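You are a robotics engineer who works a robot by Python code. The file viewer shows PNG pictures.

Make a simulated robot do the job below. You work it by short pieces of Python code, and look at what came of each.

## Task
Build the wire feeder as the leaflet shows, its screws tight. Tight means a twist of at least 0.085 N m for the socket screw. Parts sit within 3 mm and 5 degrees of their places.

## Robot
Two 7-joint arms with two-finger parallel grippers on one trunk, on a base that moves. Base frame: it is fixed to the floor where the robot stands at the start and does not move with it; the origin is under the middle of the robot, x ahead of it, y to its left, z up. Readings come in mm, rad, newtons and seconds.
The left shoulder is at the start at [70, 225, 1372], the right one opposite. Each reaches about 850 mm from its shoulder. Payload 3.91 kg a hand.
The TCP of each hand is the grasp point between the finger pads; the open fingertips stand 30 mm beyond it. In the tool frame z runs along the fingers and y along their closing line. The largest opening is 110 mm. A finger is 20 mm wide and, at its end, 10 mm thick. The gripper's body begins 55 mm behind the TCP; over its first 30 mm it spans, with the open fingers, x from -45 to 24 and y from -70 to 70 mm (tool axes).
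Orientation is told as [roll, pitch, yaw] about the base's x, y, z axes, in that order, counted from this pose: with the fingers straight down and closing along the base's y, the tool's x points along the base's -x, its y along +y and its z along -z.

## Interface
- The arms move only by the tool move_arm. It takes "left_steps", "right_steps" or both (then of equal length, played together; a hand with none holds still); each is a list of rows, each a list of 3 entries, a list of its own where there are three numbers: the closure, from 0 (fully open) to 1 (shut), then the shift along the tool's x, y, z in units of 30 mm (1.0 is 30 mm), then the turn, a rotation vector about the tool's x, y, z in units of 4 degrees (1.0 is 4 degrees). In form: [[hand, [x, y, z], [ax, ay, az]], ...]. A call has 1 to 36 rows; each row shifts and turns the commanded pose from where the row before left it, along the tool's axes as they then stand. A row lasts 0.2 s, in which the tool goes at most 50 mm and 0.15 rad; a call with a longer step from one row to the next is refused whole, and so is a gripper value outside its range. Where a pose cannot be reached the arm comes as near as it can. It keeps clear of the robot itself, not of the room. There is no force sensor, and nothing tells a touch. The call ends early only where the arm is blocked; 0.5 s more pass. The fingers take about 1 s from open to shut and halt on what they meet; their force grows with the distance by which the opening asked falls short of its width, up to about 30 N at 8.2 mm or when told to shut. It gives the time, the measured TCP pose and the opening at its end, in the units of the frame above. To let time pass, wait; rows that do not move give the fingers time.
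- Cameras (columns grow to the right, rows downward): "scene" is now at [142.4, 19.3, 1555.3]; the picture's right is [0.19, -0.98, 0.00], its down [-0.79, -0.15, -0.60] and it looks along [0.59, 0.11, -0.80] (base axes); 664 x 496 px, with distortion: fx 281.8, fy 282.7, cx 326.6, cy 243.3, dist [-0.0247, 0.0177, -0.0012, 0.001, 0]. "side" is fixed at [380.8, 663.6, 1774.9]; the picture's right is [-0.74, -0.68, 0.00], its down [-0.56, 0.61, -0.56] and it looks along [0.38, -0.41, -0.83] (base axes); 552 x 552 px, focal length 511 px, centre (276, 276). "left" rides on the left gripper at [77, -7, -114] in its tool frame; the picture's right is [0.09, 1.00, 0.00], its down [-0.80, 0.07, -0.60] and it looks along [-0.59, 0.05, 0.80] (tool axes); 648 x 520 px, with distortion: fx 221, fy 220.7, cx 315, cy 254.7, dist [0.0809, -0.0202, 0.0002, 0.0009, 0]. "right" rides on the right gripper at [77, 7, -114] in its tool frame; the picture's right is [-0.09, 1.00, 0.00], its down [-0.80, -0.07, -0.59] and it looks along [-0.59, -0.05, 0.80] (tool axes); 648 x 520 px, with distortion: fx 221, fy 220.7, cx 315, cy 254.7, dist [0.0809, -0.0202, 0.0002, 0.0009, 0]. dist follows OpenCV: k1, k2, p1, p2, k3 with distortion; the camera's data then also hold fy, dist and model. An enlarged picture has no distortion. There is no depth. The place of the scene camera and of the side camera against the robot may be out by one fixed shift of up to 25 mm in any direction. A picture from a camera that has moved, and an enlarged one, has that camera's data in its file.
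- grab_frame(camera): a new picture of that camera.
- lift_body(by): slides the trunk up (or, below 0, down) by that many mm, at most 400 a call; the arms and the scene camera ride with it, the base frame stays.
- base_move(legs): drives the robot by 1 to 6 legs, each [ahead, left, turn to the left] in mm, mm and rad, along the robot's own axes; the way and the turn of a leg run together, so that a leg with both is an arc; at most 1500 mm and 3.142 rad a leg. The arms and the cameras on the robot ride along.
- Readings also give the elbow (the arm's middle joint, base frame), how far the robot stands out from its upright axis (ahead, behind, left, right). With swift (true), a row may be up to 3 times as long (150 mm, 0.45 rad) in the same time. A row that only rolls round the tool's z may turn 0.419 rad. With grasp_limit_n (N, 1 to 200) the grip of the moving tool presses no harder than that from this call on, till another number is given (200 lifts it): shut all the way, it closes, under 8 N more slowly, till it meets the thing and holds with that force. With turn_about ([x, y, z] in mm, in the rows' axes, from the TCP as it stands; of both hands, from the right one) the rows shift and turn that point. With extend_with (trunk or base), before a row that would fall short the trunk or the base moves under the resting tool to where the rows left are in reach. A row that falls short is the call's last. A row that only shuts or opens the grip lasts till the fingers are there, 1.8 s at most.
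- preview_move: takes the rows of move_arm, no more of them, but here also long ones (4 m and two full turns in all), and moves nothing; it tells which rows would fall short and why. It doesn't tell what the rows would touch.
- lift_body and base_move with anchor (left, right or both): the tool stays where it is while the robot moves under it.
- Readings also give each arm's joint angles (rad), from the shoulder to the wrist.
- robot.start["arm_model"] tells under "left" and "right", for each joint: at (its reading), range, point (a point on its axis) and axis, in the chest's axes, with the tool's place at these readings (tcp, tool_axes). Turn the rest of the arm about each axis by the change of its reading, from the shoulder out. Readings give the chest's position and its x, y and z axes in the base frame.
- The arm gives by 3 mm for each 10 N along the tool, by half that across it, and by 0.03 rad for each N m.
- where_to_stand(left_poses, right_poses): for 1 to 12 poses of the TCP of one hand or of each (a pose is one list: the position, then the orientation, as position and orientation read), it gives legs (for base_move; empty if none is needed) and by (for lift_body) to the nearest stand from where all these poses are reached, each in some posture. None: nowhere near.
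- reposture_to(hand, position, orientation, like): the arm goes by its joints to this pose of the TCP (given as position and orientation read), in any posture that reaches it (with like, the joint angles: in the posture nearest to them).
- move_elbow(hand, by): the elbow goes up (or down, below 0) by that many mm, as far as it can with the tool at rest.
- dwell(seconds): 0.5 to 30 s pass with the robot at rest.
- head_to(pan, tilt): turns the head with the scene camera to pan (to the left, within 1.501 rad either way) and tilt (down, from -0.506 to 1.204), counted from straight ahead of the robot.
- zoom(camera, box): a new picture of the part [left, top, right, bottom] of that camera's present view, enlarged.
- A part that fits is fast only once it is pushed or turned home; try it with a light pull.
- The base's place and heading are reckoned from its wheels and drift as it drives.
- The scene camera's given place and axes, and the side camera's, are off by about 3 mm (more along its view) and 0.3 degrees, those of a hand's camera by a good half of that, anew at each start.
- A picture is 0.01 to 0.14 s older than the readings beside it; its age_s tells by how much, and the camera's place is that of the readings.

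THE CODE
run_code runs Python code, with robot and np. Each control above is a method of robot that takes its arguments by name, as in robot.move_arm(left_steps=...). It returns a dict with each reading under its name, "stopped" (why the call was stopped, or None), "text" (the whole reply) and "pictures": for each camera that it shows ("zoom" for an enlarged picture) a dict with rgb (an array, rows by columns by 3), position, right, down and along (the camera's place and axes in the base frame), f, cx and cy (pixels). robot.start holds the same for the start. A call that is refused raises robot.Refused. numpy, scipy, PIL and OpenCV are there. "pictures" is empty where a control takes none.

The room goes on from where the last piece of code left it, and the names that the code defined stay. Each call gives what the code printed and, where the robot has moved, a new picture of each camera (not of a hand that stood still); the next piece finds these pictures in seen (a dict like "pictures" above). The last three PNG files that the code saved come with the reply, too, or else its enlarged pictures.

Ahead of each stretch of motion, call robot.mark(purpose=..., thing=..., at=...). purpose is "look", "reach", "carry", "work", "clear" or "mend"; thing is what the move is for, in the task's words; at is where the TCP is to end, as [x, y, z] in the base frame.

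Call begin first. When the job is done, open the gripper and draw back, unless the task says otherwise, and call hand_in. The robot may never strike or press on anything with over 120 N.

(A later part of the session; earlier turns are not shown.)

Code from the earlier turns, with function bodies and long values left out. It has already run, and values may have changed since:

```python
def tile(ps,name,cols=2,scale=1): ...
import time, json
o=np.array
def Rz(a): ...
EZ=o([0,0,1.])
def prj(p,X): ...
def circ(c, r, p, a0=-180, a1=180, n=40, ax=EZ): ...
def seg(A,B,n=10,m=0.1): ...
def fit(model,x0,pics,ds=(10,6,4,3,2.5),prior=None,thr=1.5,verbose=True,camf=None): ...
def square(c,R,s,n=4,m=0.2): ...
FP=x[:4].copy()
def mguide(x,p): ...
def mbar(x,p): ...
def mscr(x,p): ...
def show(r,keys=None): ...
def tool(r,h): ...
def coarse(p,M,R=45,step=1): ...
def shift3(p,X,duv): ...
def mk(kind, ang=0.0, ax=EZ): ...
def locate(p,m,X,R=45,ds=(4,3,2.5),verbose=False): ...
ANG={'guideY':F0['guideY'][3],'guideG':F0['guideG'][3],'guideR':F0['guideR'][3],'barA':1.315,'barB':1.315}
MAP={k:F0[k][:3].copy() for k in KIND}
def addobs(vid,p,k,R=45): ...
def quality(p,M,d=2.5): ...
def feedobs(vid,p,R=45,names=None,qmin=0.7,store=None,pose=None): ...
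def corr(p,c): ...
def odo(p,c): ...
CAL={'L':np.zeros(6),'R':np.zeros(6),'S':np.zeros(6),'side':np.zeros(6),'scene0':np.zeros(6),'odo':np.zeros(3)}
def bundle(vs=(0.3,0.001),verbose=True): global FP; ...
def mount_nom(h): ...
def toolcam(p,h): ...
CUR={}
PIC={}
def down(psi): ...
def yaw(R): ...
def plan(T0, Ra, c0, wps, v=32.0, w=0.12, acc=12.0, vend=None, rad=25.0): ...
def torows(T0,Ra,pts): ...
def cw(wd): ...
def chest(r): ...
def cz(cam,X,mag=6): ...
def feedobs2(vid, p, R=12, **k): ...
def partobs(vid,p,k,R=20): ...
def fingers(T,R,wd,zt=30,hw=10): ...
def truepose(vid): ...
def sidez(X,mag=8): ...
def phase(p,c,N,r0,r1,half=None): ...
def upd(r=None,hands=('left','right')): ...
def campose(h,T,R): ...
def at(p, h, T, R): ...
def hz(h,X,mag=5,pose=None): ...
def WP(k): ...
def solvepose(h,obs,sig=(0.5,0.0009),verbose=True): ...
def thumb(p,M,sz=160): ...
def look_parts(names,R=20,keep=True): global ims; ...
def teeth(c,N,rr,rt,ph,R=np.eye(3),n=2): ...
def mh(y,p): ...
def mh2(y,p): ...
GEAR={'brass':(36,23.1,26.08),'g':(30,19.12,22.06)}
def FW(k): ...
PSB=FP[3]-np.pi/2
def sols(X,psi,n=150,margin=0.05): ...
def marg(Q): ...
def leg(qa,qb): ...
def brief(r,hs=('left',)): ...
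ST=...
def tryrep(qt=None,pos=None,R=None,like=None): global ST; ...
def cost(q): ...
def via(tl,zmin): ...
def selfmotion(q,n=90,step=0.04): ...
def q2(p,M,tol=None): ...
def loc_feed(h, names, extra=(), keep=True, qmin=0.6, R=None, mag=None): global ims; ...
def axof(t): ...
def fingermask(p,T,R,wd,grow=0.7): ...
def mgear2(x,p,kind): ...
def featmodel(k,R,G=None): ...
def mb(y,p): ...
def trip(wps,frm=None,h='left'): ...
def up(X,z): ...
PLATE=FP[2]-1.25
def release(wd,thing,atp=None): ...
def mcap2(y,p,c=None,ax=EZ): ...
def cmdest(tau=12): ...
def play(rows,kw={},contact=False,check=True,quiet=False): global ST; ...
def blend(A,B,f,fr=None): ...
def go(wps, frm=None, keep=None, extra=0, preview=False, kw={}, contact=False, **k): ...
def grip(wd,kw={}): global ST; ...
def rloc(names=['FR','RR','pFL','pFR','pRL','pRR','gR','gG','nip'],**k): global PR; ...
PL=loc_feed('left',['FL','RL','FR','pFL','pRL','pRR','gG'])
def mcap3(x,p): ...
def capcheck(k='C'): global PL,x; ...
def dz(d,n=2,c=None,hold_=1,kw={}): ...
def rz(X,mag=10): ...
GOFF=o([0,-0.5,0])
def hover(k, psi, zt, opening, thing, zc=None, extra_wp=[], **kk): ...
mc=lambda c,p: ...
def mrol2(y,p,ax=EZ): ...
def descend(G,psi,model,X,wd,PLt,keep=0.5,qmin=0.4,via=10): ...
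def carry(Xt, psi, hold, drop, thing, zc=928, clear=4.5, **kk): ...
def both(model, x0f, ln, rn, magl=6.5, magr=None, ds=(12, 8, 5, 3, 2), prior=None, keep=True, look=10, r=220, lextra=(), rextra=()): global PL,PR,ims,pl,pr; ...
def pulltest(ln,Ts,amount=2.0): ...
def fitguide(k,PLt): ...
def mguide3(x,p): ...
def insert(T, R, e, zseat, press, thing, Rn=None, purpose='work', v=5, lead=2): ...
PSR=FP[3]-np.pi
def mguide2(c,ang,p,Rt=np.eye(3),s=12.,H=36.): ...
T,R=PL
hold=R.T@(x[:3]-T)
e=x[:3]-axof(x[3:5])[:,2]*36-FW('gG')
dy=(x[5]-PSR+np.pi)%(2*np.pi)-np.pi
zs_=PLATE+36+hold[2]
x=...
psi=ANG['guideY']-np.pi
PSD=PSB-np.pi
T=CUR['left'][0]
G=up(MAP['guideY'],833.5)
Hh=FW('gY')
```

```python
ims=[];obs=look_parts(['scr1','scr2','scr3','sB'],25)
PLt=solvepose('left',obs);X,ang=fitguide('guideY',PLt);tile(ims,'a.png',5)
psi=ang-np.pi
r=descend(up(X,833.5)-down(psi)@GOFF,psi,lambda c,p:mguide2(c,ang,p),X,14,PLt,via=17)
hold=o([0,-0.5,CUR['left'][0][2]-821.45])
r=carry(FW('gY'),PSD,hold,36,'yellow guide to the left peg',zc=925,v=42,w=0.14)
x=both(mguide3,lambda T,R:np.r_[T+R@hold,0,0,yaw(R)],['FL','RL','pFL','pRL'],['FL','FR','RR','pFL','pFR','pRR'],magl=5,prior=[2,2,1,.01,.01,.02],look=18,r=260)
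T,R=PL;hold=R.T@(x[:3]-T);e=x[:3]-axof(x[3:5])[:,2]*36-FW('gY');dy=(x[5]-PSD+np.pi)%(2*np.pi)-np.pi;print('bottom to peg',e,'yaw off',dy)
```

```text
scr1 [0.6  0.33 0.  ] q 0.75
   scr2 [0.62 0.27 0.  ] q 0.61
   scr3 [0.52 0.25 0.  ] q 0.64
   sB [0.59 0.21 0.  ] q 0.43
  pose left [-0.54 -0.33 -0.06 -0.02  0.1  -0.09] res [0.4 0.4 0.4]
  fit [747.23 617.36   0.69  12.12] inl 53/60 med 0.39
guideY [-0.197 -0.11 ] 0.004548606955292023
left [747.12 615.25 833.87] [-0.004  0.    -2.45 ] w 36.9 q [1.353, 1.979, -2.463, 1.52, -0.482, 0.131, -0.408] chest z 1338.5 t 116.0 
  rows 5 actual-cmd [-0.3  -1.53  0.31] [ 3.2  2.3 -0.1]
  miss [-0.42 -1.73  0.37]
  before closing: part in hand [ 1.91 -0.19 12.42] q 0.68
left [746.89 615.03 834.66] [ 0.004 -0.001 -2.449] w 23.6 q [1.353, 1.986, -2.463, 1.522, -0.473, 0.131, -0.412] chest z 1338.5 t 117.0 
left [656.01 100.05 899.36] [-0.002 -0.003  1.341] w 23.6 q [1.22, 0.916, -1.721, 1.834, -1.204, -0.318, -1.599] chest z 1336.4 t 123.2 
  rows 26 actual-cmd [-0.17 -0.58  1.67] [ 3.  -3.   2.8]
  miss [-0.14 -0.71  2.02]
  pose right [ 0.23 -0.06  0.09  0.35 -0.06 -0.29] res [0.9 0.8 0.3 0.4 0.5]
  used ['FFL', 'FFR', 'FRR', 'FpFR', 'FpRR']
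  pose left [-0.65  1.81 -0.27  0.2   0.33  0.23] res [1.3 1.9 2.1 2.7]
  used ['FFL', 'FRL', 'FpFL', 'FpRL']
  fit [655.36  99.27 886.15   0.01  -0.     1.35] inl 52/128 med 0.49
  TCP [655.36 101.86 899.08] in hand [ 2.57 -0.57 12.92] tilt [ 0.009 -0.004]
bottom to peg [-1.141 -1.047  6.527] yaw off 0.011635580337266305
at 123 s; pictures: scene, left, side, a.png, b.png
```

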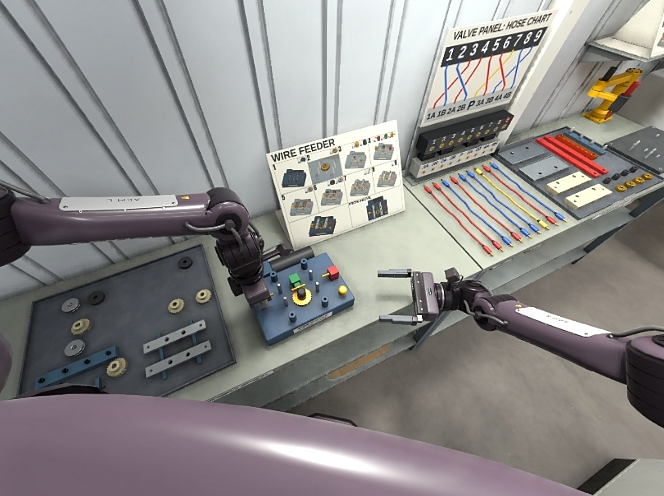

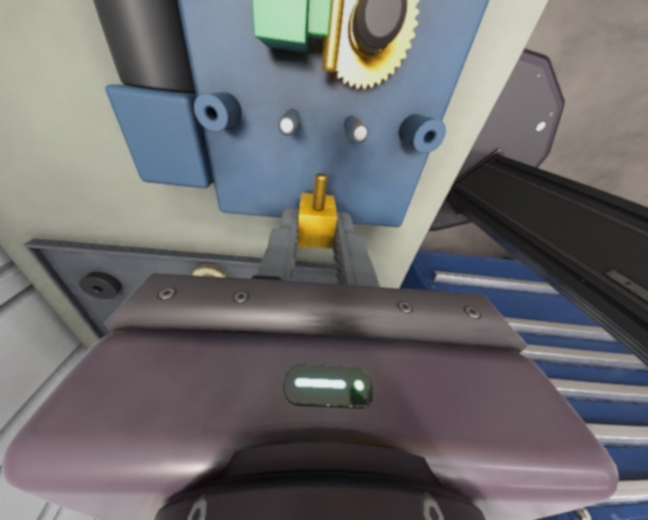

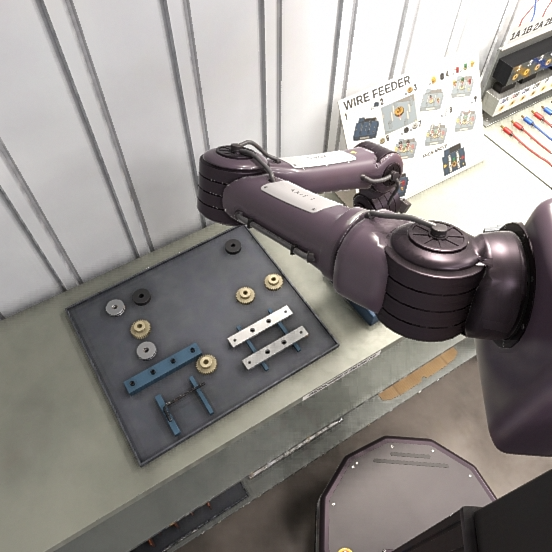

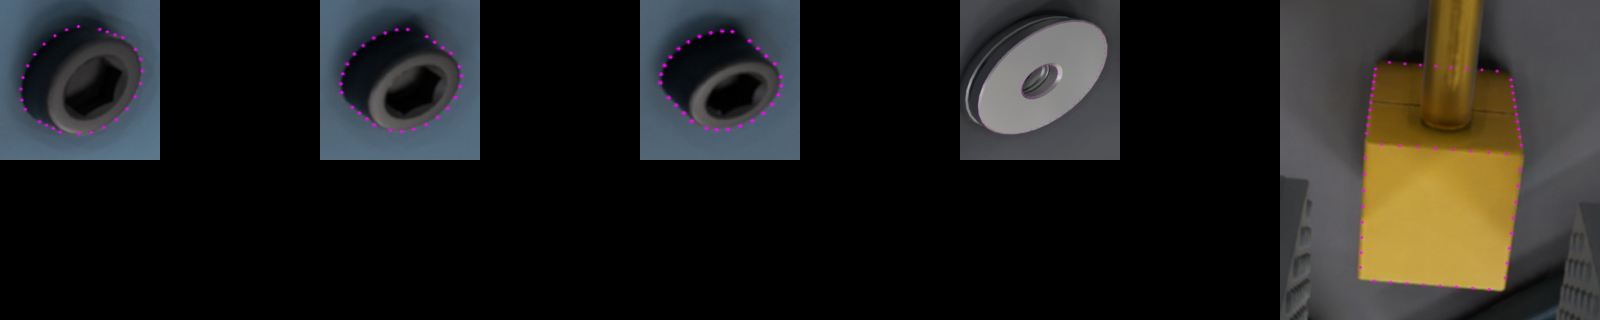

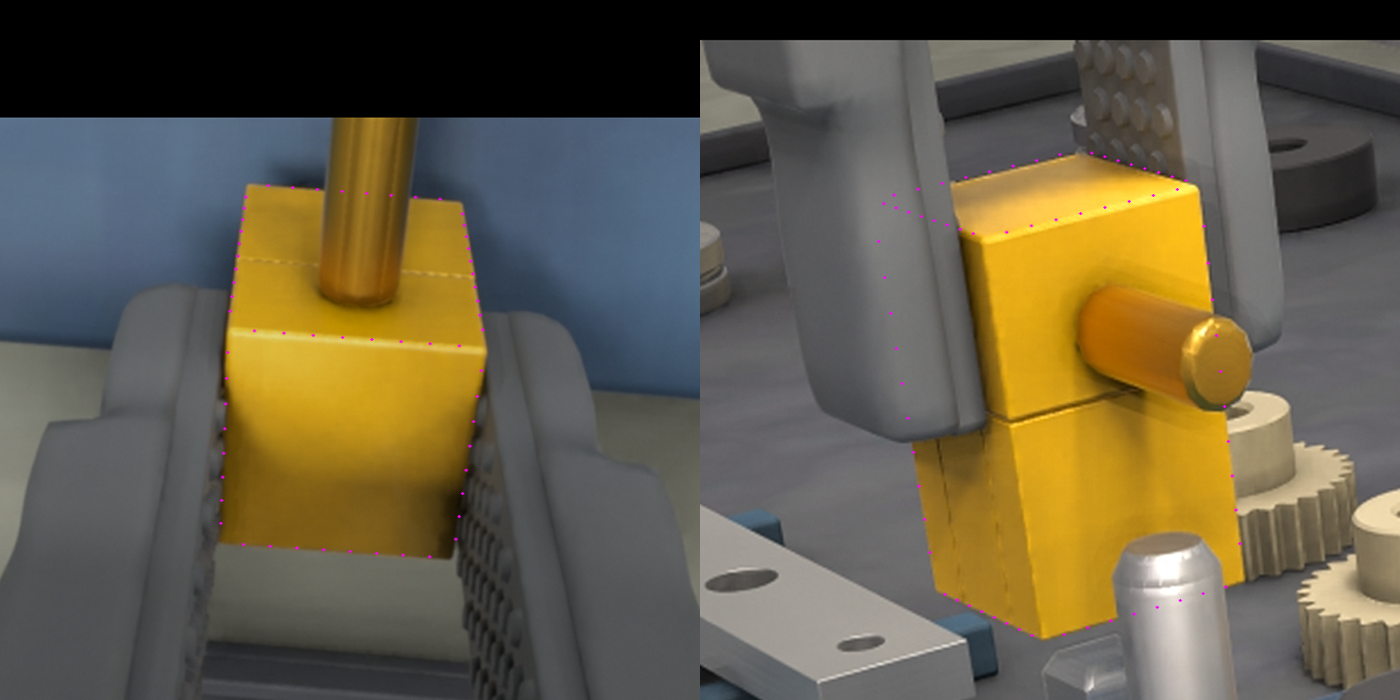

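```python
L0=CAL['L'].copy();FP0=FP.copy()
t0=time.time();bundle((0.55,0.0009));print(time.time()-t0)
```

```text
L [-0.6  -0.4   3.44] [-2.5  0.4  1.5] +- [0.21 0.36 0.43]
R [-0.89 -0.25  0.29] [ 0.1  0.1 -1.2] +- [0.37 0.37 0.52]
S [-5.06  3.41 -0.57] [-1.3 -6.6  3.3] +- [0.71 0.85 0.82]
side [-5.46  1.88 -7.58] [0.5 2.  5.2] +- [1.43 1.66 0.76]
scene0 [-2.95 -2.26  4.46] [-1.4 -0.7  9. ] +- [1.35 1.45 1.24]
odo [ 2.68 -0.87  0.01] [] +- [0.9  1.32 0.  ]
side 52 rms 0.13  
scene0 19 rms 0.12  
L1 28 rms 0.10 [-0.42 -0.34  0.13] [-0.7 -0.  -1.1]
R1 11 rms 0.19 [-0.72  0.38  0.26] [0.7 0.5 1.2]
S1 10 rms 0.15 [ 0.   -0.06 -0.18] [ 0.1 -0.  -0.1]
L0 9 rms 0.13 [-0.   -0.21  0.31] [-0.3 -0.8 -0.5]
R2 14 rms 0.22 [-1.06 -0.8   0.58] [-0.1  1.1 -0. ]
S2 20 rms 0.13 [-0.02  0.    0.14] [ 0.1 -0.1 -0. ]
L3 13 rms 0.10 [-0.09  0.06 -0.92] [0.1 0.3 0.8]
L4 3 rms 0.07 [-0.83 -0.38  0.35] [-0.2  0.5  0. ]
R4 16 rms 0.06 [ 0.45 -0.28 -0.08] [-0.2 -0.6  0. ]
S4 17 rms 0.10 [-0.03  0.12  0.05] [-0.1 -0.1  0.2]
L5 1 rms 0.04 [0.33 0.59 0.24] [ 0.3 -0.2  0.2]
L11 2 rms 0.01 [ 0.01 -0.29  0.01] [-0.1 -0.  -0.1]
L12 8 rms 0.16 [ 0.02  0.06 -0.59] [-0.   0.2 -0. ]
S12 11 rms 0.09 [ 0.03 -0.05 -0.01] [-0.   0.1  0. ]
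R12 14 rms 0.07 [-0.29  0.42  0.2 ] [0.4 0.4 0.1]
L12b 3 rms 0.11 [-0.37 -0.15  0.13] [-0.1  0.5 -0. ]
R13 7 rms 0.10 [ 0.41  0.31 -0.33] [ 0.  -0.3  0.1]
L14 7 rms 0.13 [-0.38 -0.49 -0.08] [-0.1  0.6  0.2]
R15 9 rms 0.08 [ 0.37  0.25 -0.29] [ 0.  -0.1  0. ]
R22 10 rms 0.07 [ 0.37  0.26 -0.15] [ 0.4 -0.2 -0.1]
L23 5 rms 0.08 [ 0.38  0.04 -0.27] [ 0.1 -0.1 -0.1]
L24 2 rms 0.03 [ 0.28 -0.07 -0.39] [-0.1 -0.3 -0.1]
R25 9 rms 0.08 [ 0.24 -0.29 -0.22] [-0.6 -0.3 -0.4]
L26 7 rms 0.15 [0.14 0.2  1.2 ] [-0.   0.8  0. ]
L35 2 rms 0.05 [0.83 0.36 0.  ] [ 0.2 -0.2 -0.4]
R36 7 rms 0.08 [ 0.87 -0.31 -0.08] [-0.3 -0.8 -0.7]
L37 4 rms 0.15 [-0.06  0.33 -0.17] [ 0.3 -0.4  0.5]
L41 3 rms 0.03 [-0.29  0.42 -0.04] [ 0.1  0.3 -0.1]
R42 4 rms 0.04 [-0.63  0.08  0.07] [-0.1  0.5  0.1]
L43 5 rms 0.15 [ 0.1  -0.93 -0.25] [-0.3  0.   0.5]
L50 2 rms 0.01 [-0.02  0.03  0.05] [ 0.  0. -0.]
R51 6 rms 0.07 [-0.23 -0.02  0.06] [-0.1  0.  -0.3]
L52 4 rms 0.22 [0.09 0.42 0.04] [ 0.3 -0.6  0.3]
L57 3 rms 0.02 [0.1  0.1  0.14] [ 0. -0.  0.]
R58 5 rms 0.08 [ 0.11 -0.04  0.02] [-0.3 -0.1 -0.1]
L59 4 rms 0.24 [0.08 0.18 0.58] [ 0.1 -0.4  0. ]
FP [613.617   5.64  826.423  -0.233] +- [0.211 0.186 0.474 0.001] {'pa': 44.99, 'pb': 41.02, 'pf': 43.51, 'ga': 101.93, 'gb': 20.31, 'gg': 45.32, 'na': 99.96, 'nb': -37.44, 'hp': 42.42, 'hpost': 31.4, 'hg': 16.92, 'hn': 17.78}
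{'gear': 804.73, 'steel': 796.58, 'black': 796.66, 'cap': 806.0, 'guide': 821.3, 'bar': 801.55, 'screw': 809.69}
3.850520372390747
at 123 s; pictures: none, as the robot has not moved
```

```python
PLATE=FP[2]-1.25;FLOOR=785.15;PSB=FP[3]-np.pi/2;PSD=PSB-np.pi;PSR=FP[3]-np.pi
x=both(mguide3,lambda T,R:np.r_[T+R@hold,0,0,yaw(R)],['FL','RL','pFL','pRL'],['FL','FR','RR','pFL','pFR','pRR'],magl=5,prior=[2,2,1,.01,.01,.02],look=18,r=260,keep=False)
T,R=PL;hold=R.T@(x[:3]-T);e=x[:3]-axof(x[3:5])[:,2]*36-FW('gY');dy=(x[5]-PSD+np.pi)%(2*np.pi)-np.pi;print('bottom to peg',e,'yaw off',dy)
assert np.abs(e[:2]).max()<3
r=insert(T,R,e,PLATE+36+hold[2],2,'yellow guide onto the left peg',Rn=Rz(-dy)@R,purpose='carry',lead=4)
x=both(mguide3,lambda T,R:np.r_[T+R@hold,0,0,yaw(R)],['FL','RL','pFL','pRL'],['FR','RR','pFL','pFR','pRR'],magl=5,prior=[2,2,1,.01,.01,.02],look=18,r=260,keep=False)
print('bottom over plate',x[2]-36-PLATE,'off',x[:2]-FW('gY')[:2],'yaw',(x[5]-PSD+np.pi)%(2*np.pi)-np.pi,'press',PL[0][2]-cmdest()[0][2])
```

```text
pose right [ 0.13 -0.05  0.04  0.2  -0.16 -0.17] res [0.6 0.9 0.3 0.4 0.4]
  used ['FFL', 'FFR', 'FRR', 'FpFR', 'FpRR']
  pose left [-0.06  0.52 -0.34  0.05  0.26  0.21] res [1.1 2.2 2.  2. ]
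  used ['FFL', 'FRL', 'FpFL', 'FpRL']
  fit [655.63  98.66 885.99   0.01  -0.     1.35] inl 50/128 med 0.35
  TCP [655.95 100.57 899.01] in hand [ 1.98 -0.1  13.02] tilt [ 0.011 -0.005]
bottom to peg [-1.097 -1.075  6.646] yaw off 0.007626022986929826
left [657.36 101.27 873.94] [-0.002 -0.002  1.334] w 23.6 q [1.176, 0.892, -1.742, 1.773, -1.14, -0.337, -1.656] chest z 1336.8 t 124.9 
  rows 8 actual-cmd [ 0.22 -0.44  2.75] [ 0.8 -1.6  2.5]
  miss [ 0.31 -0.37  1.75]
  pose right [ 0.41  0.32  0.31  0.21 -0.14  0.12] res [0.7 0.3 0.3 0.3 0.7]
  used ['FFR', 'FRR', 'FpFL', 'FpFR', 'FpRR']
  pose left [-0.33  0.36  0.03 -0.02  0.25  0.1 ] res [2.8 0.7 1. ]
  used ['FRL', 'FpFL', 'FpRL']
  fit [656.67  99.46 861.39   0.01   0.     1.34] inl 51/128 med 0.28
  TCP [657.03 101.63 873.97] in hand [ 2.21 -0.13 12.57] tilt [0.01  0.002]
bottom over plate 0.2217463622462219 off [-0.229 -0.667] yaw 0.0055383255965040235 press 2.7842876287365925
at 125 s; pictures: scene, left, side, b.png
```

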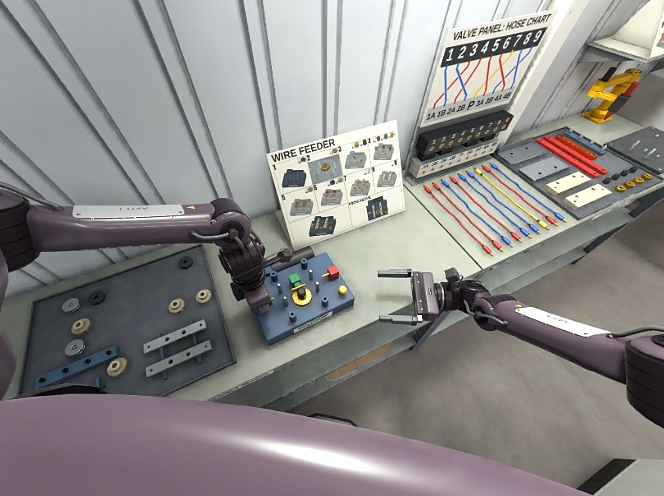

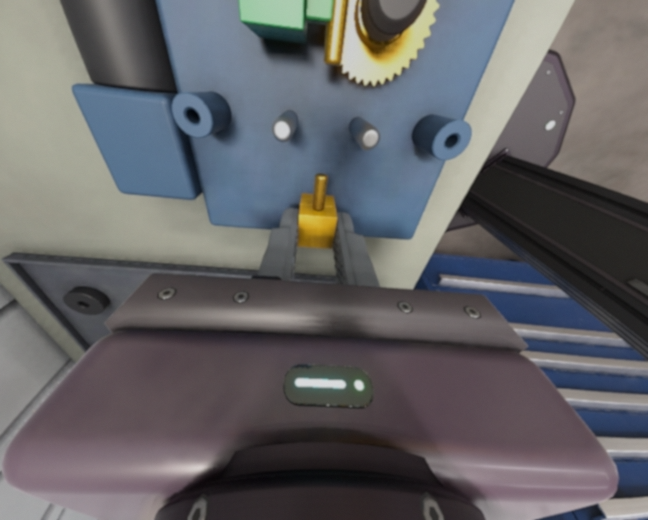

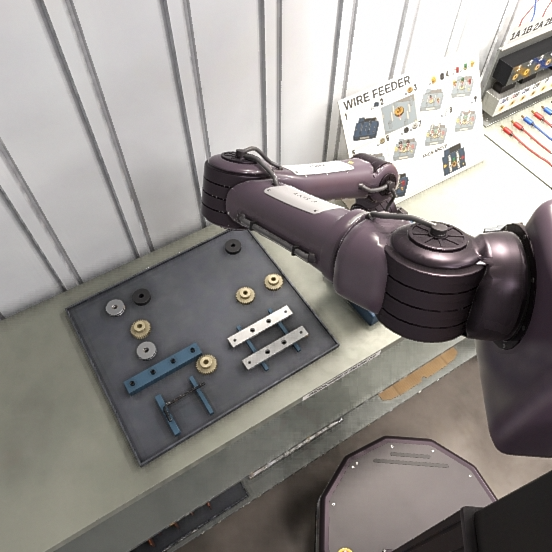

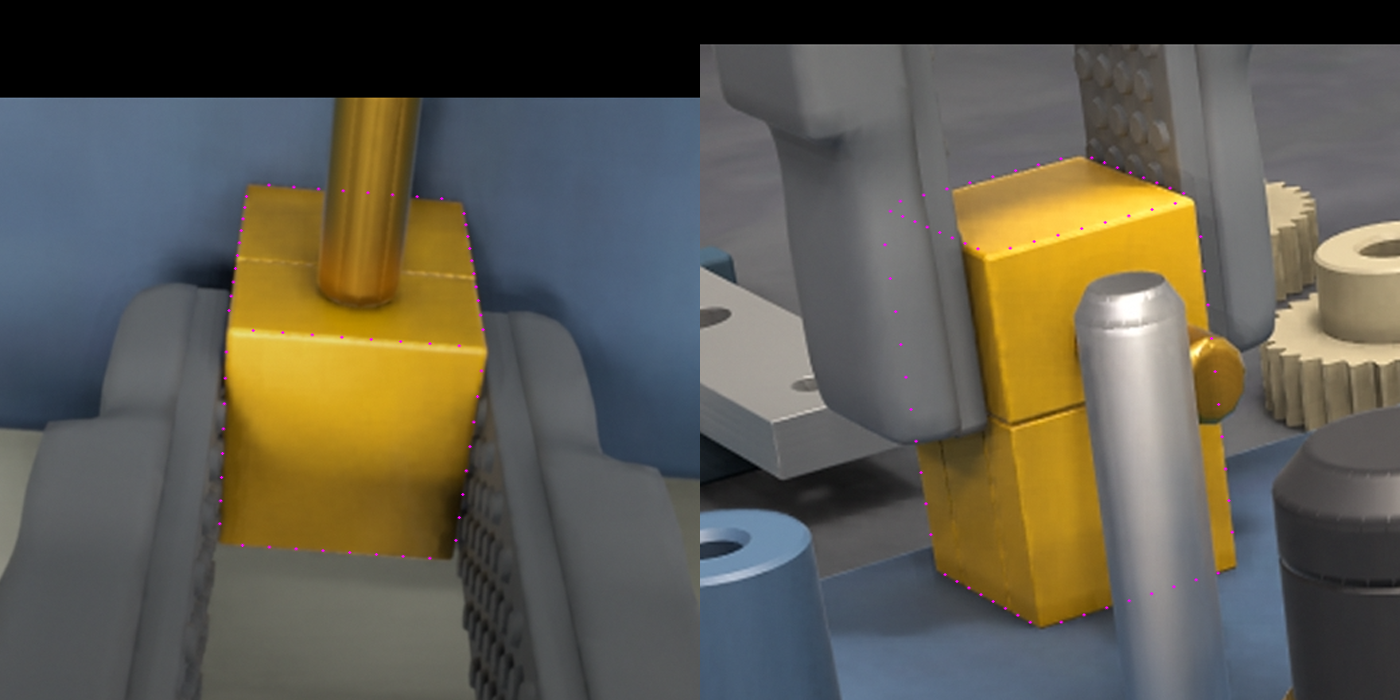

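```python
GOFF=o([0,-0.1,0]);GT=FLOOR+20
def fitgear(p,c,kind,half=None,R=25,prior=(2,2,.1),coarse_=True):
    N,rr,rt=GEAR[kind]
    if coarse_:c=shift3(p,c,coarse(p,np.vstack([circ(c,11.5,p,n=48),circ(c,6.2,p,n=32)]),R))
    ph=phase(p,c-EZ*10,N,rr+1.1,rr+1.9,half)[0];best=None
    for f in (0,0.5):
        y=fit(lambda y,p:mgear2(np.r_[y[:2],c[2],0,0,y[2]],p,kind),[c[0],c[1],ph+f*2*np.pi/N],[p],ds=(4,3,2),prior=list(prior),verbose=False)
        M=mgear2(np.r_[y[:2],c[2],0,0,y[2]],p,kind);q=q2(p,M)
        if best is None or q>best[0]:best=(q,y,M)
    q,y,M=best;ims.append(thumb(p,M,240));return up(y,c[2]),y[2],q
def look_gears(names,PLt=None):
    obs=[]
    for k in names:
        D=np.linalg.norm(MAP[k]-PIC['left']['position']);p=fingermask(hz('left',MAP[k],float(np.clip(D/40,2.5,6)),PLt),*(PLt or CUR['left']),ST['left_width'])
        X,ph,q=fitgear(p,up(MAP[k],GT),'g');print('  ',k,(X-up(MAP[k],GT)).round(2),'q %.2f'%q)
        if q>0.4:obs.append((p,up(MAP[k],GT),prj(p,X)[0]))
    return obs
release(34,'yellow guide')
psi=-4.4
r=hover('g2',psi,GT+22,36,'first small gear',zc=918,v=42,w=0.14)
ims=[];obs=look_gears(['g2'])+look_parts(['kB'],25);tile(ims,'a.png',3)
```

```text
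left [657.53 100.12 871.35] [-0.    -0.004  1.333] w 33.5 q [1.173, 0.89, -1.744, 1.77, -1.136, -0.339, -1.658] chest z 1336.4 t 125.9 
left [810.13 204.78 845.53] [-0.     0.002  1.885] w 35.4 q [1.086, 1.159, -1.703, 1.487, -0.97, -0.145, -1.634] chest z 1337.9 t 128.7 
  rows 12 actual-cmd [0.45 0.04 0.65] [-1.4 -0.5  1.2]
  miss [0.55 0.05 0.8 ]
   g2 [-0.15  0.04  0.  ] q 0.79
   kB [ 0.45 -0.43  0.  ] q 0.30
at 129 s; pictures: scene, left, side, a.png
```

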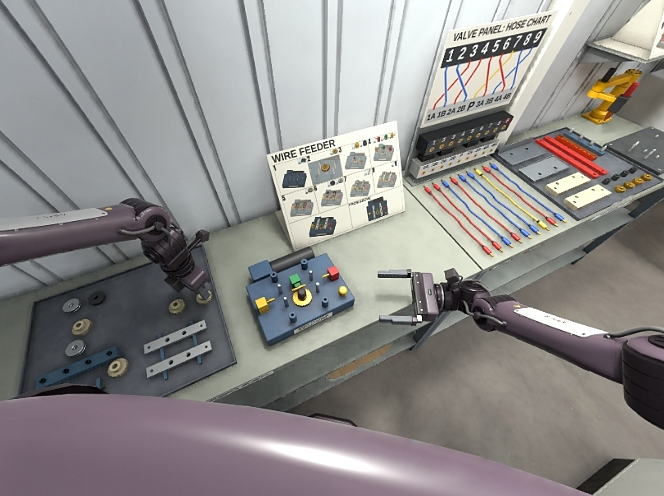

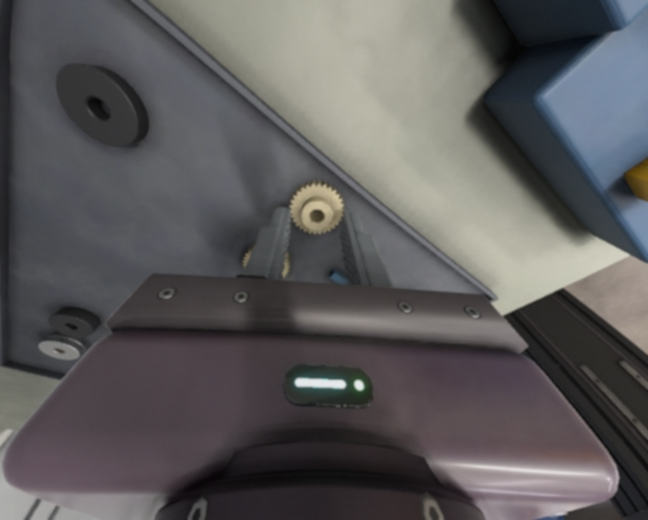

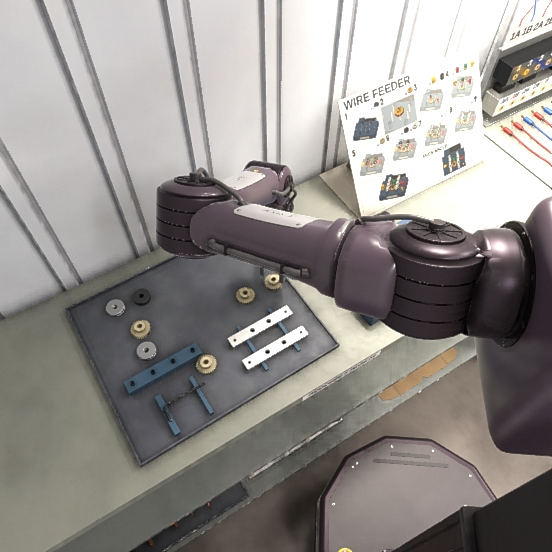

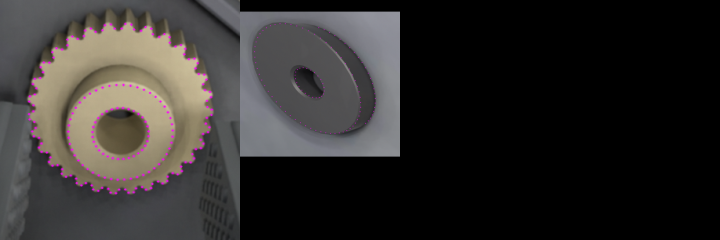

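```python
PHS={'C':(0.07,36)}
def wrap(a,per=2*np.pi): return (a+per/2)%per-per/2
def meshphase(pin,other):
    A=FW(other);B=FW(pin);th=np.arctan2(B[1]-A[1],B[0]-A[0]);phA,NA=PHS[other];uA=NA*(th-phA)
    return th+np.pi-(np.pi-uA)/30
def pickgear(k,psi,obs):
    global hold,hph
    PLt=solvepose('left',obs);p=fingermask(hz('left',MAP[k],5,PLt),*PLt,ST['left_width']);X,ph,q=fitgear(p,up(MAP[k],GT),'g');assert q>0.4
    m=lambda c,p:mgear2(np.r_[c,0,0,ph],p,'g')
    descend(up(X,GT+22)-down(psi)@GOFF,psi,m,X,14,PLt,via=9)
    T,R=CUR['left'];p=fingermask(hz('left',X,5.5),T,R,ST['left_width']);X2,ph,q=fitgear(p,X,'g',R=20)
    hold=R.T@(X2-T);hph=ph-yaw(R);print('  in hand',hold.round(2),'q %.2f'%q)
def carrygear(pin,other,psi0,thing):
    psi=psi0+wrap(meshphase(pin,other)-hph-psi0,2*np.pi/30)
    return carry(FW(pin),psi,hold,20,thing,zc=940,v=42,w=0.14)
mg3=lambda x,p:mgear2(x,p,'g')
def measuregear(pin,other,ln,rn):
    global hold,hph,x,e,dph,T,R
    x=both(mg3,lambda T,R:np.r_[T+R@hold,0,0,yaw(R)+hph],ln,rn,magl=5.5,prior=[2,2,1,.01,.01,.05],ds=(6,4,3,2),r=240)
    T,R=PL;hold=R.T@(x[:3]-T);hph=x[5]-yaw(R);e=x[:3]-axof(x[3:5])[:,2]*20-FW(pin)
    # the neighbour's teeth as they stand now
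    kind='brass' if other=='C' else 'g';c=up(FW(other),PLATE+20);p=fingermask(hz('left',c-EZ*10,3.3,PL),T,R,ST['left_width']);N,rr,rt=GEAR[kind]
    best=None
    for f in np.arange(4)/4:
        y=fit(lambda y,p:teeth(up(y,PLATE+10),N,rr,rt,y[2]),[c[0],c[1],PHS[other][0]+f*2*np.pi/N],[p],ds=(4,3,2),prior=[.4,.4,.1],verbose=False);q=q2(p,teeth(up(y,PLATE+10),N,rr,rt,y[2]))
        if best is None or q>best[0]:best=(q,y)
    q,y=best;print('  neighbour',y[:2]-c[:2],'phase',wrap(y[2],2*np.pi/N),'was',wrap(PHS[other][0],2*np.pi/N),'q %.2f'%q);PHS[other]=(y[2],N)
    tile([thumb(p,teeth(up(y,PLATE+10),N,rr,rt,y[2]),600)],'a.png',1)
    dph=wrap(meshphase(pin,other)-x[5],2*np.pi/30);print('  bottom to pin',e.round(2),'turn needed %.4f'%dph)
pickgear('g2',psi,obs[:1])
carrygear('FL','C',PSD,'small gear to the front left pin')
measuregear('FL','C',['pFL','pRL','pFR','pRR'],['FR','RR','pFL','pFR','pRR','pRL'])
```

```text
pose left [ 0.13 -0.02 -0.03 -0.   -0.02  0.  ] res [0.1]
left [810.18 203.88 826.53] [0.    0.003 1.885] w 35.4 q [1.052, 1.124, -1.714, 1.44, -0.927, -0.141, -1.648] chest z 1337.9 t 129.9 
  rows 4 actual-cmd [ 0.75 -0.73 -0.29] [-3.  -0.4  1.8]
  miss [ 0.62 -0.85 -0.62]
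  before closing: part in hand [-0.19 -0.32 21.38] q 0.69
left [810.26 204.39 826.59] [0.    0.002 1.885] w 23.1 q [1.052, 1.124, -1.714, 1.436, -0.929, -0.138, -1.649] chest z 1337.9 t 130.6 
  in hand [ 0.05 -0.04 21.44] q 0.54
left [623.95  48.03 914.12] [ 0.    -0.001  1.282] w 23.0 q [1.347, 0.719, -1.822, 1.775, -1.21, -0.248, -1.501] chest z 1338.6 t 133.8 
  rows 14 actual-cmd [-0.11 -1.17 -0.51] [ 0.4 -0.   4.1]
  miss [-0.02 -1.44 -0.67]
  pose right [-0.38 -0.36 -0.28  0.1  -0.12  0.07] res [0.8 0.5 0.8 0.4 0.9]
  used ['FFR', 'FRR', 'FpFR', 'FpRR', 'FpRL']
  pose left [ 0.15  0.94  0.33  0.11 -0.08  0.51] res [0.5 0.2 0.4]
  used ['FpRL', 'FpFR', 'FpRR']
  fit [624.1   48.62 893.67   0.    -0.    -0.59] inl 179/400 med 0.32
  TCP [624.1   48.97 914.45] in hand [ 0.35 -0.1  20.78] tilt [ 0.002 -0.002]
  neighbour [0.088 0.428] phase 0.07231716065867412 was 0.07000000000000002 q 0.83
  bottom to pin [ 0.14 -0.76  4.82] turn needed -0.0070
at 134 s; pictures: scene, left, side, b.png, a.png
```

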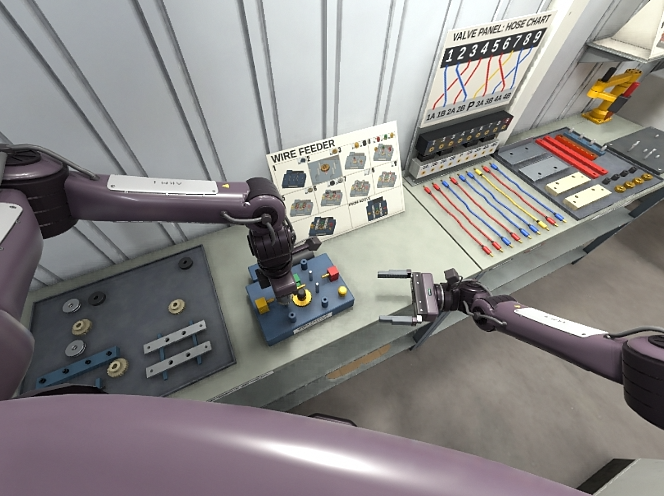

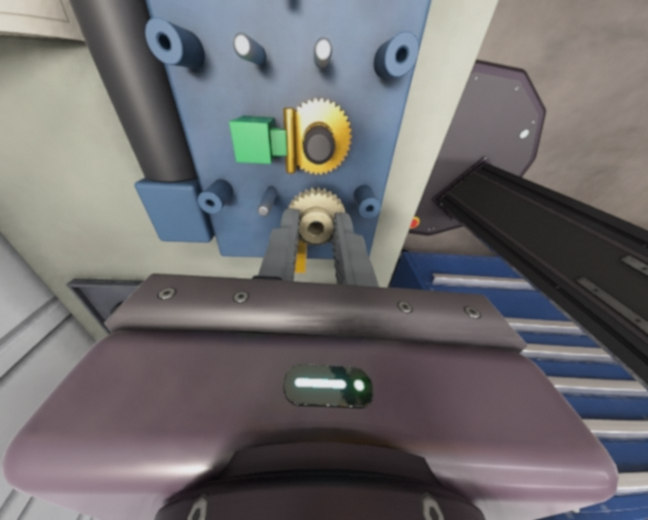

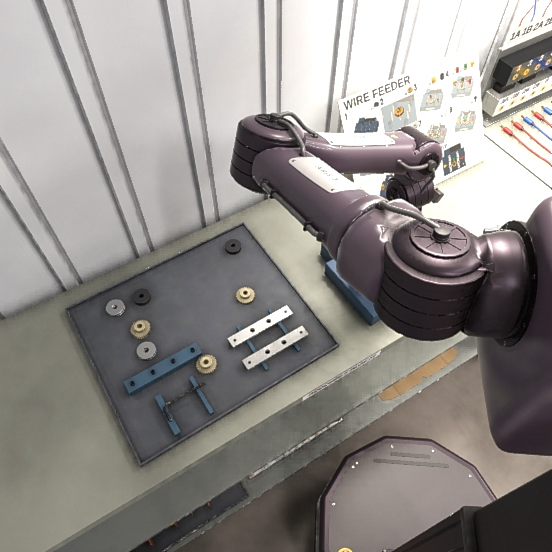

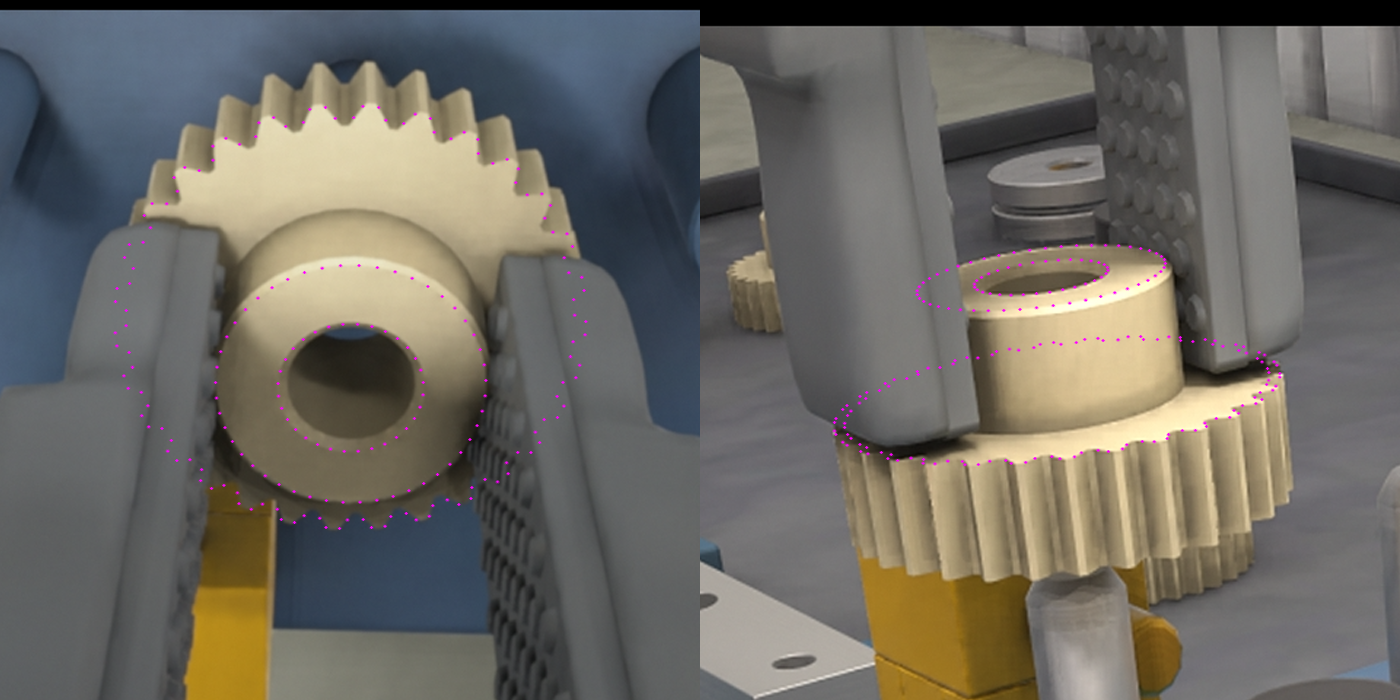

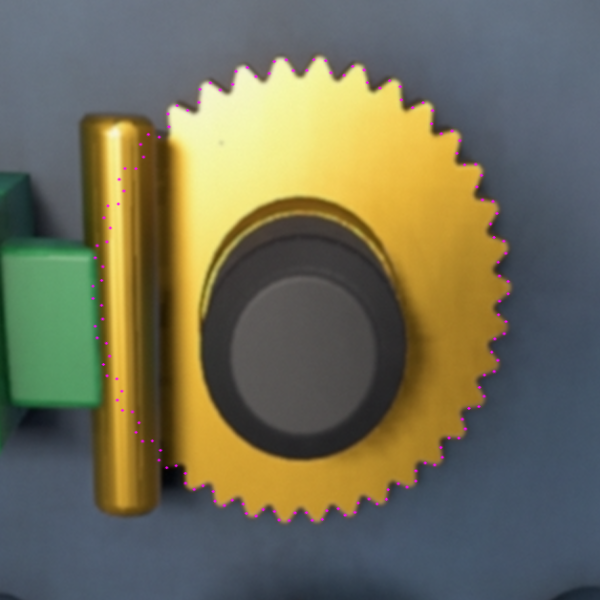

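```python
def seatgear(pin,ln,rn,thing):
    global x
    assert np.abs(e[:2]).max()<3 and abs(dph)<0.11
    insert(T,R,e,PLATE+20+hold[2],1.2,thing,Rn=Rz(dph)@R,purpose='carry',lead=3,v=8)
    x=both(mg3,lambda T,R:np.r_[T+R@hold,0,0,yaw(R)+hph],ln,rn,magl=5,prior=[2,2,1,.005,.005,.05],ds=(6,4,3,2),r=260,keep=False)
    PHS[pin]=(x[5],30);h=x[2]-20-PLATE;print('bottom over plate %.2f'%h,'off',(x[:2]-FW(pin)[:2]).round(2),'press %.2f'%(PL[0][2]-cmdest()[0][2]));return h
h=seatgear('FL',['pFL','pRL','pFR','pRR'],['FR','RR','pFL','pFR','pRR'],'small gear down the front left pin')
```

```text
left [623.64  49.86 865.23] [-0.     0.     1.273] w 23.0 q [1.26, 0.675, -1.864, 1.665, -1.1, -0.286, -1.587] chest z 1338.8 t 135.9 
  rows 10 actual-cmd [-0.3  -0.15  0.28] [-0.5 -0.2  0.4]
  miss [-0.32  0.13  0.48]
  pose right [ 1.08 -0.45  0.68  0.58 -0.33 -0.66] res [0.8 0.1 0.8 0.1 0.5]
  used ['FFR', 'FRR', 'FpFL', 'FpFR', 'FpRR']
  pose left [-0.07 -0.04  0.58  0.03 -0.08  0.32] res [0.5 0.3 0.4]
  used ['FpFL', 'FpRL', 'FpFR']
  fit [623.52  49.4  845.11  -0.    -0.    -0.6 ] inl 136/400 med 0.29
  TCP [623.57  49.82 865.82] in hand [ 0.41 -0.07 20.71] tilt [-0.004 -0.001]
bottom over plate -0.06 off [-0.47 -0.01] press 0.87
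at 136 s; pictures: scene, left, side, b.png
```

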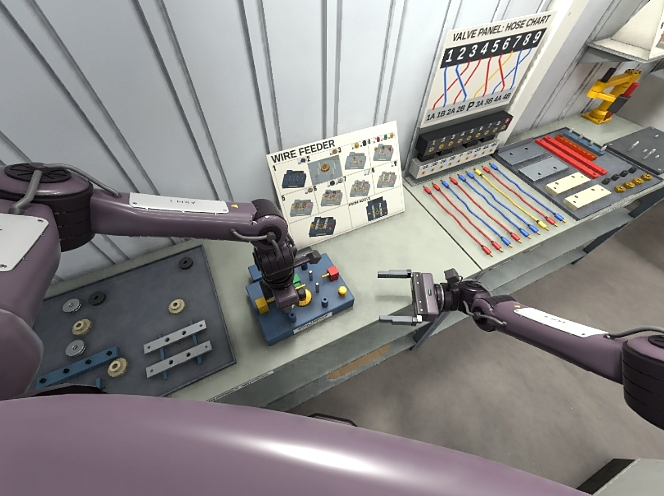

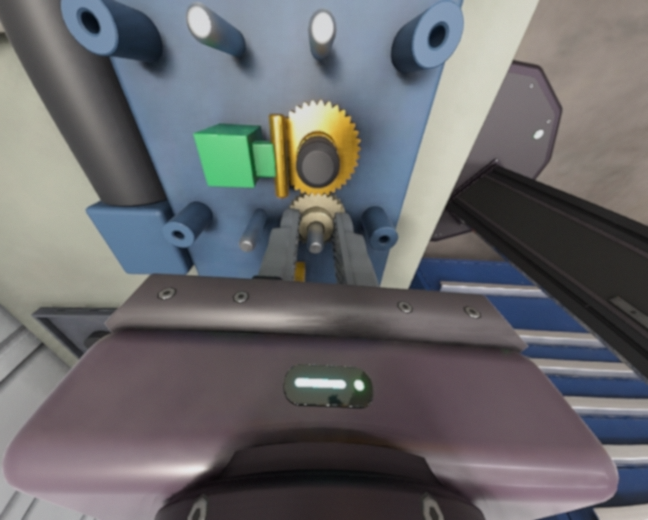

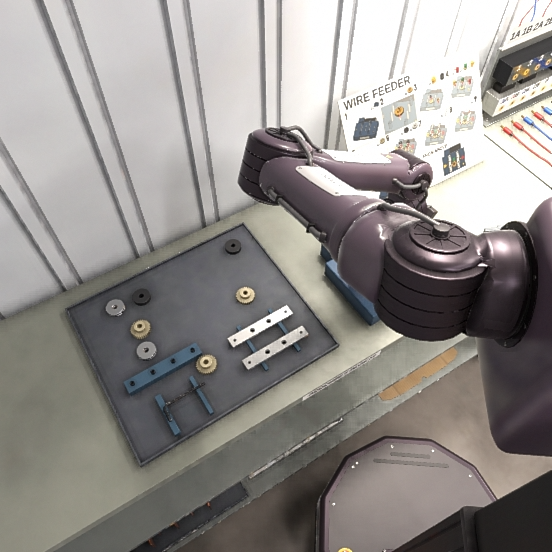

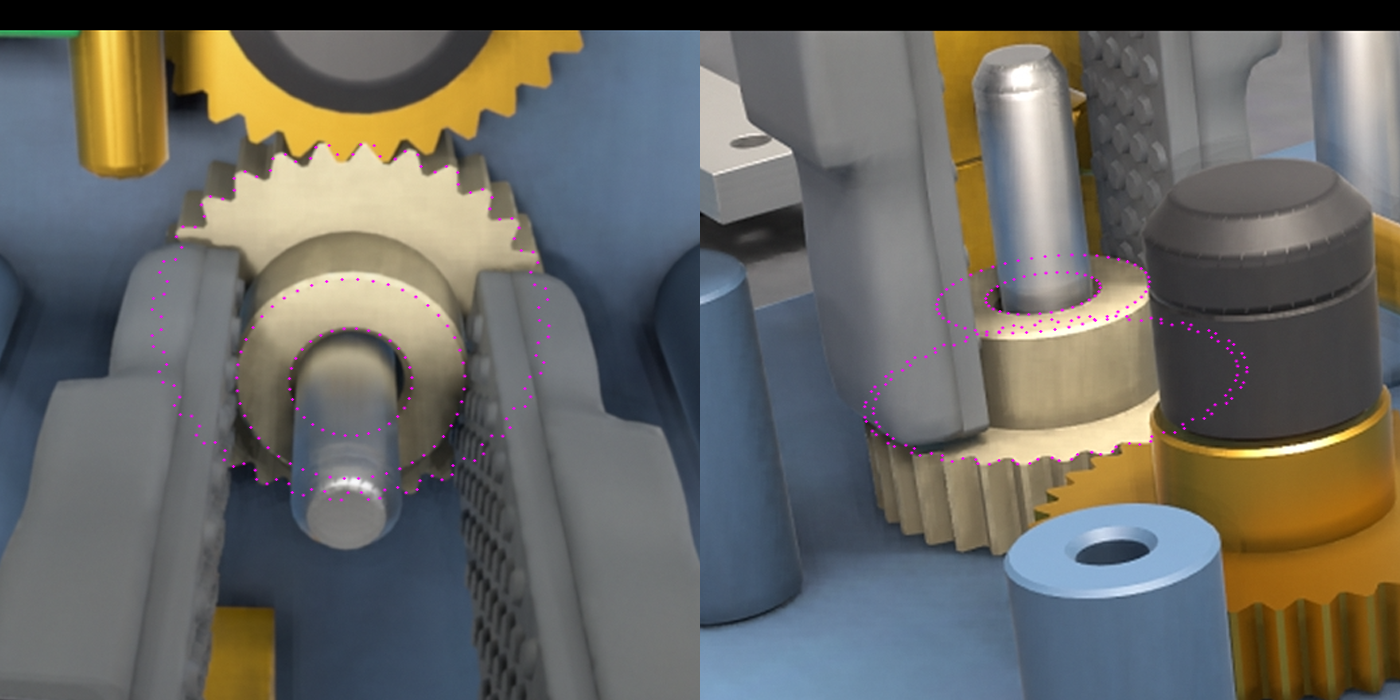

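```python
release(30,'first small gear')
psi=-4.3
r=hover('g1',psi,GT+22.3,36,'second small gear',zc=922,v=42,w=0.14)
ims=[];obs=look_gears(['g1'])
GT=805.45
pickgear('g1',psi,obs)
carrygear('RL','FL',PSD,'small gear to the rear left pin')
measuregear('RL','FL',['pFL','pRL','pFR','pRR'],['FR','RR','pFL','pFR','pRR'])
```

```text
left [624.11  50.25 864.92] [-0.001  0.     1.272] w 30.1 q [1.26, 0.675, -1.864, 1.663, -1.1, -0.288, -1.588] chest z 1338.6 t 136.7 
left [832.17 275.13 844.96] [-0.001  0.002  1.985] w 36.0 q [1.232, 1.312, -1.939, 1.529, -0.867, -0.059, -1.623] chest z 1334.2 t 140.4 
  rows 15 actual-cmd [1.2  0.65 0.18] [-0.9 -1.2  1.7]
  miss [1.39 0.76 0.23]
   g1 [1.22 0.12 0.  ] q 0.80
  pose left [-1.09 -0.19  0.18 -0.02  0.14 -0.  ] res [0.6]
left [831.33 274.01 827.41] [-0.     0.003  1.986] w 36.0 q [1.194, 1.274, -1.946, 1.482, -0.824, -0.049, -1.621] chest z 1334.2 t 142.3 
  rows 4 actual-cmd [ 0.55 -0.    0.09] [-2.8 -1.4  3.3]
  miss [ 0.42 -0.24 -0.04]
  before closing: part in hand [-0.37  0.4  21.96] q 0.62
left [831.23 273.77 827.3 ] [0.001 0.002 1.986] w 22.6 q [1.194, 1.272, -1.946, 1.48, -0.824, -0.047, -1.621] chest z 1334.2 t 143.0 
  in hand [-0.42 -0.02 21.85] q 0.46
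left [662.5   38.66 914.13] [-0.002 -0.005  1.252] w 22.6 q [1.382, 0.723, -1.85, 1.665, -1.183, -0.182, -1.639] chest z 1340.1 t 147.1 
  rows 15 actual-cmd [-1.07 -0.77 -0.78] [ 3.6 -2.5  1.5]
  miss [-1.26 -0.9  -1.06]
  pose right [ 0.81  0.2   0.61  0.32 -0.43  0.04] res [0.5 0.4 0.4 0.6 0.9]
  used ['FFR', 'FRR', 'FpFL', 'FpFR', 'FpRR']
  pose left [ 0.29  0.17  0.12  0.03 -0.02 -0.29] res [0.4 0.  0.2]
  used ['FpFL', 'FpFR', 'FpRR']
  fit [663.16  39.57 891.78   0.    -0.01  -0.81] inl 175/400 med 0.32
  TCP [662.79  38.82 914.25] in hand [-0.71 -0.07 22.48] tilt [ 0.001 -0.009]
  neighbour [-0.319  0.008] phase 0.03143748384865504 was 0.02769668283503353 q 0.77
  bottom to pin [-0.57 -0.37  2.93] turn needed -0.0016
at 147 s; pictures: scene, left, side, b.png, a.png
```

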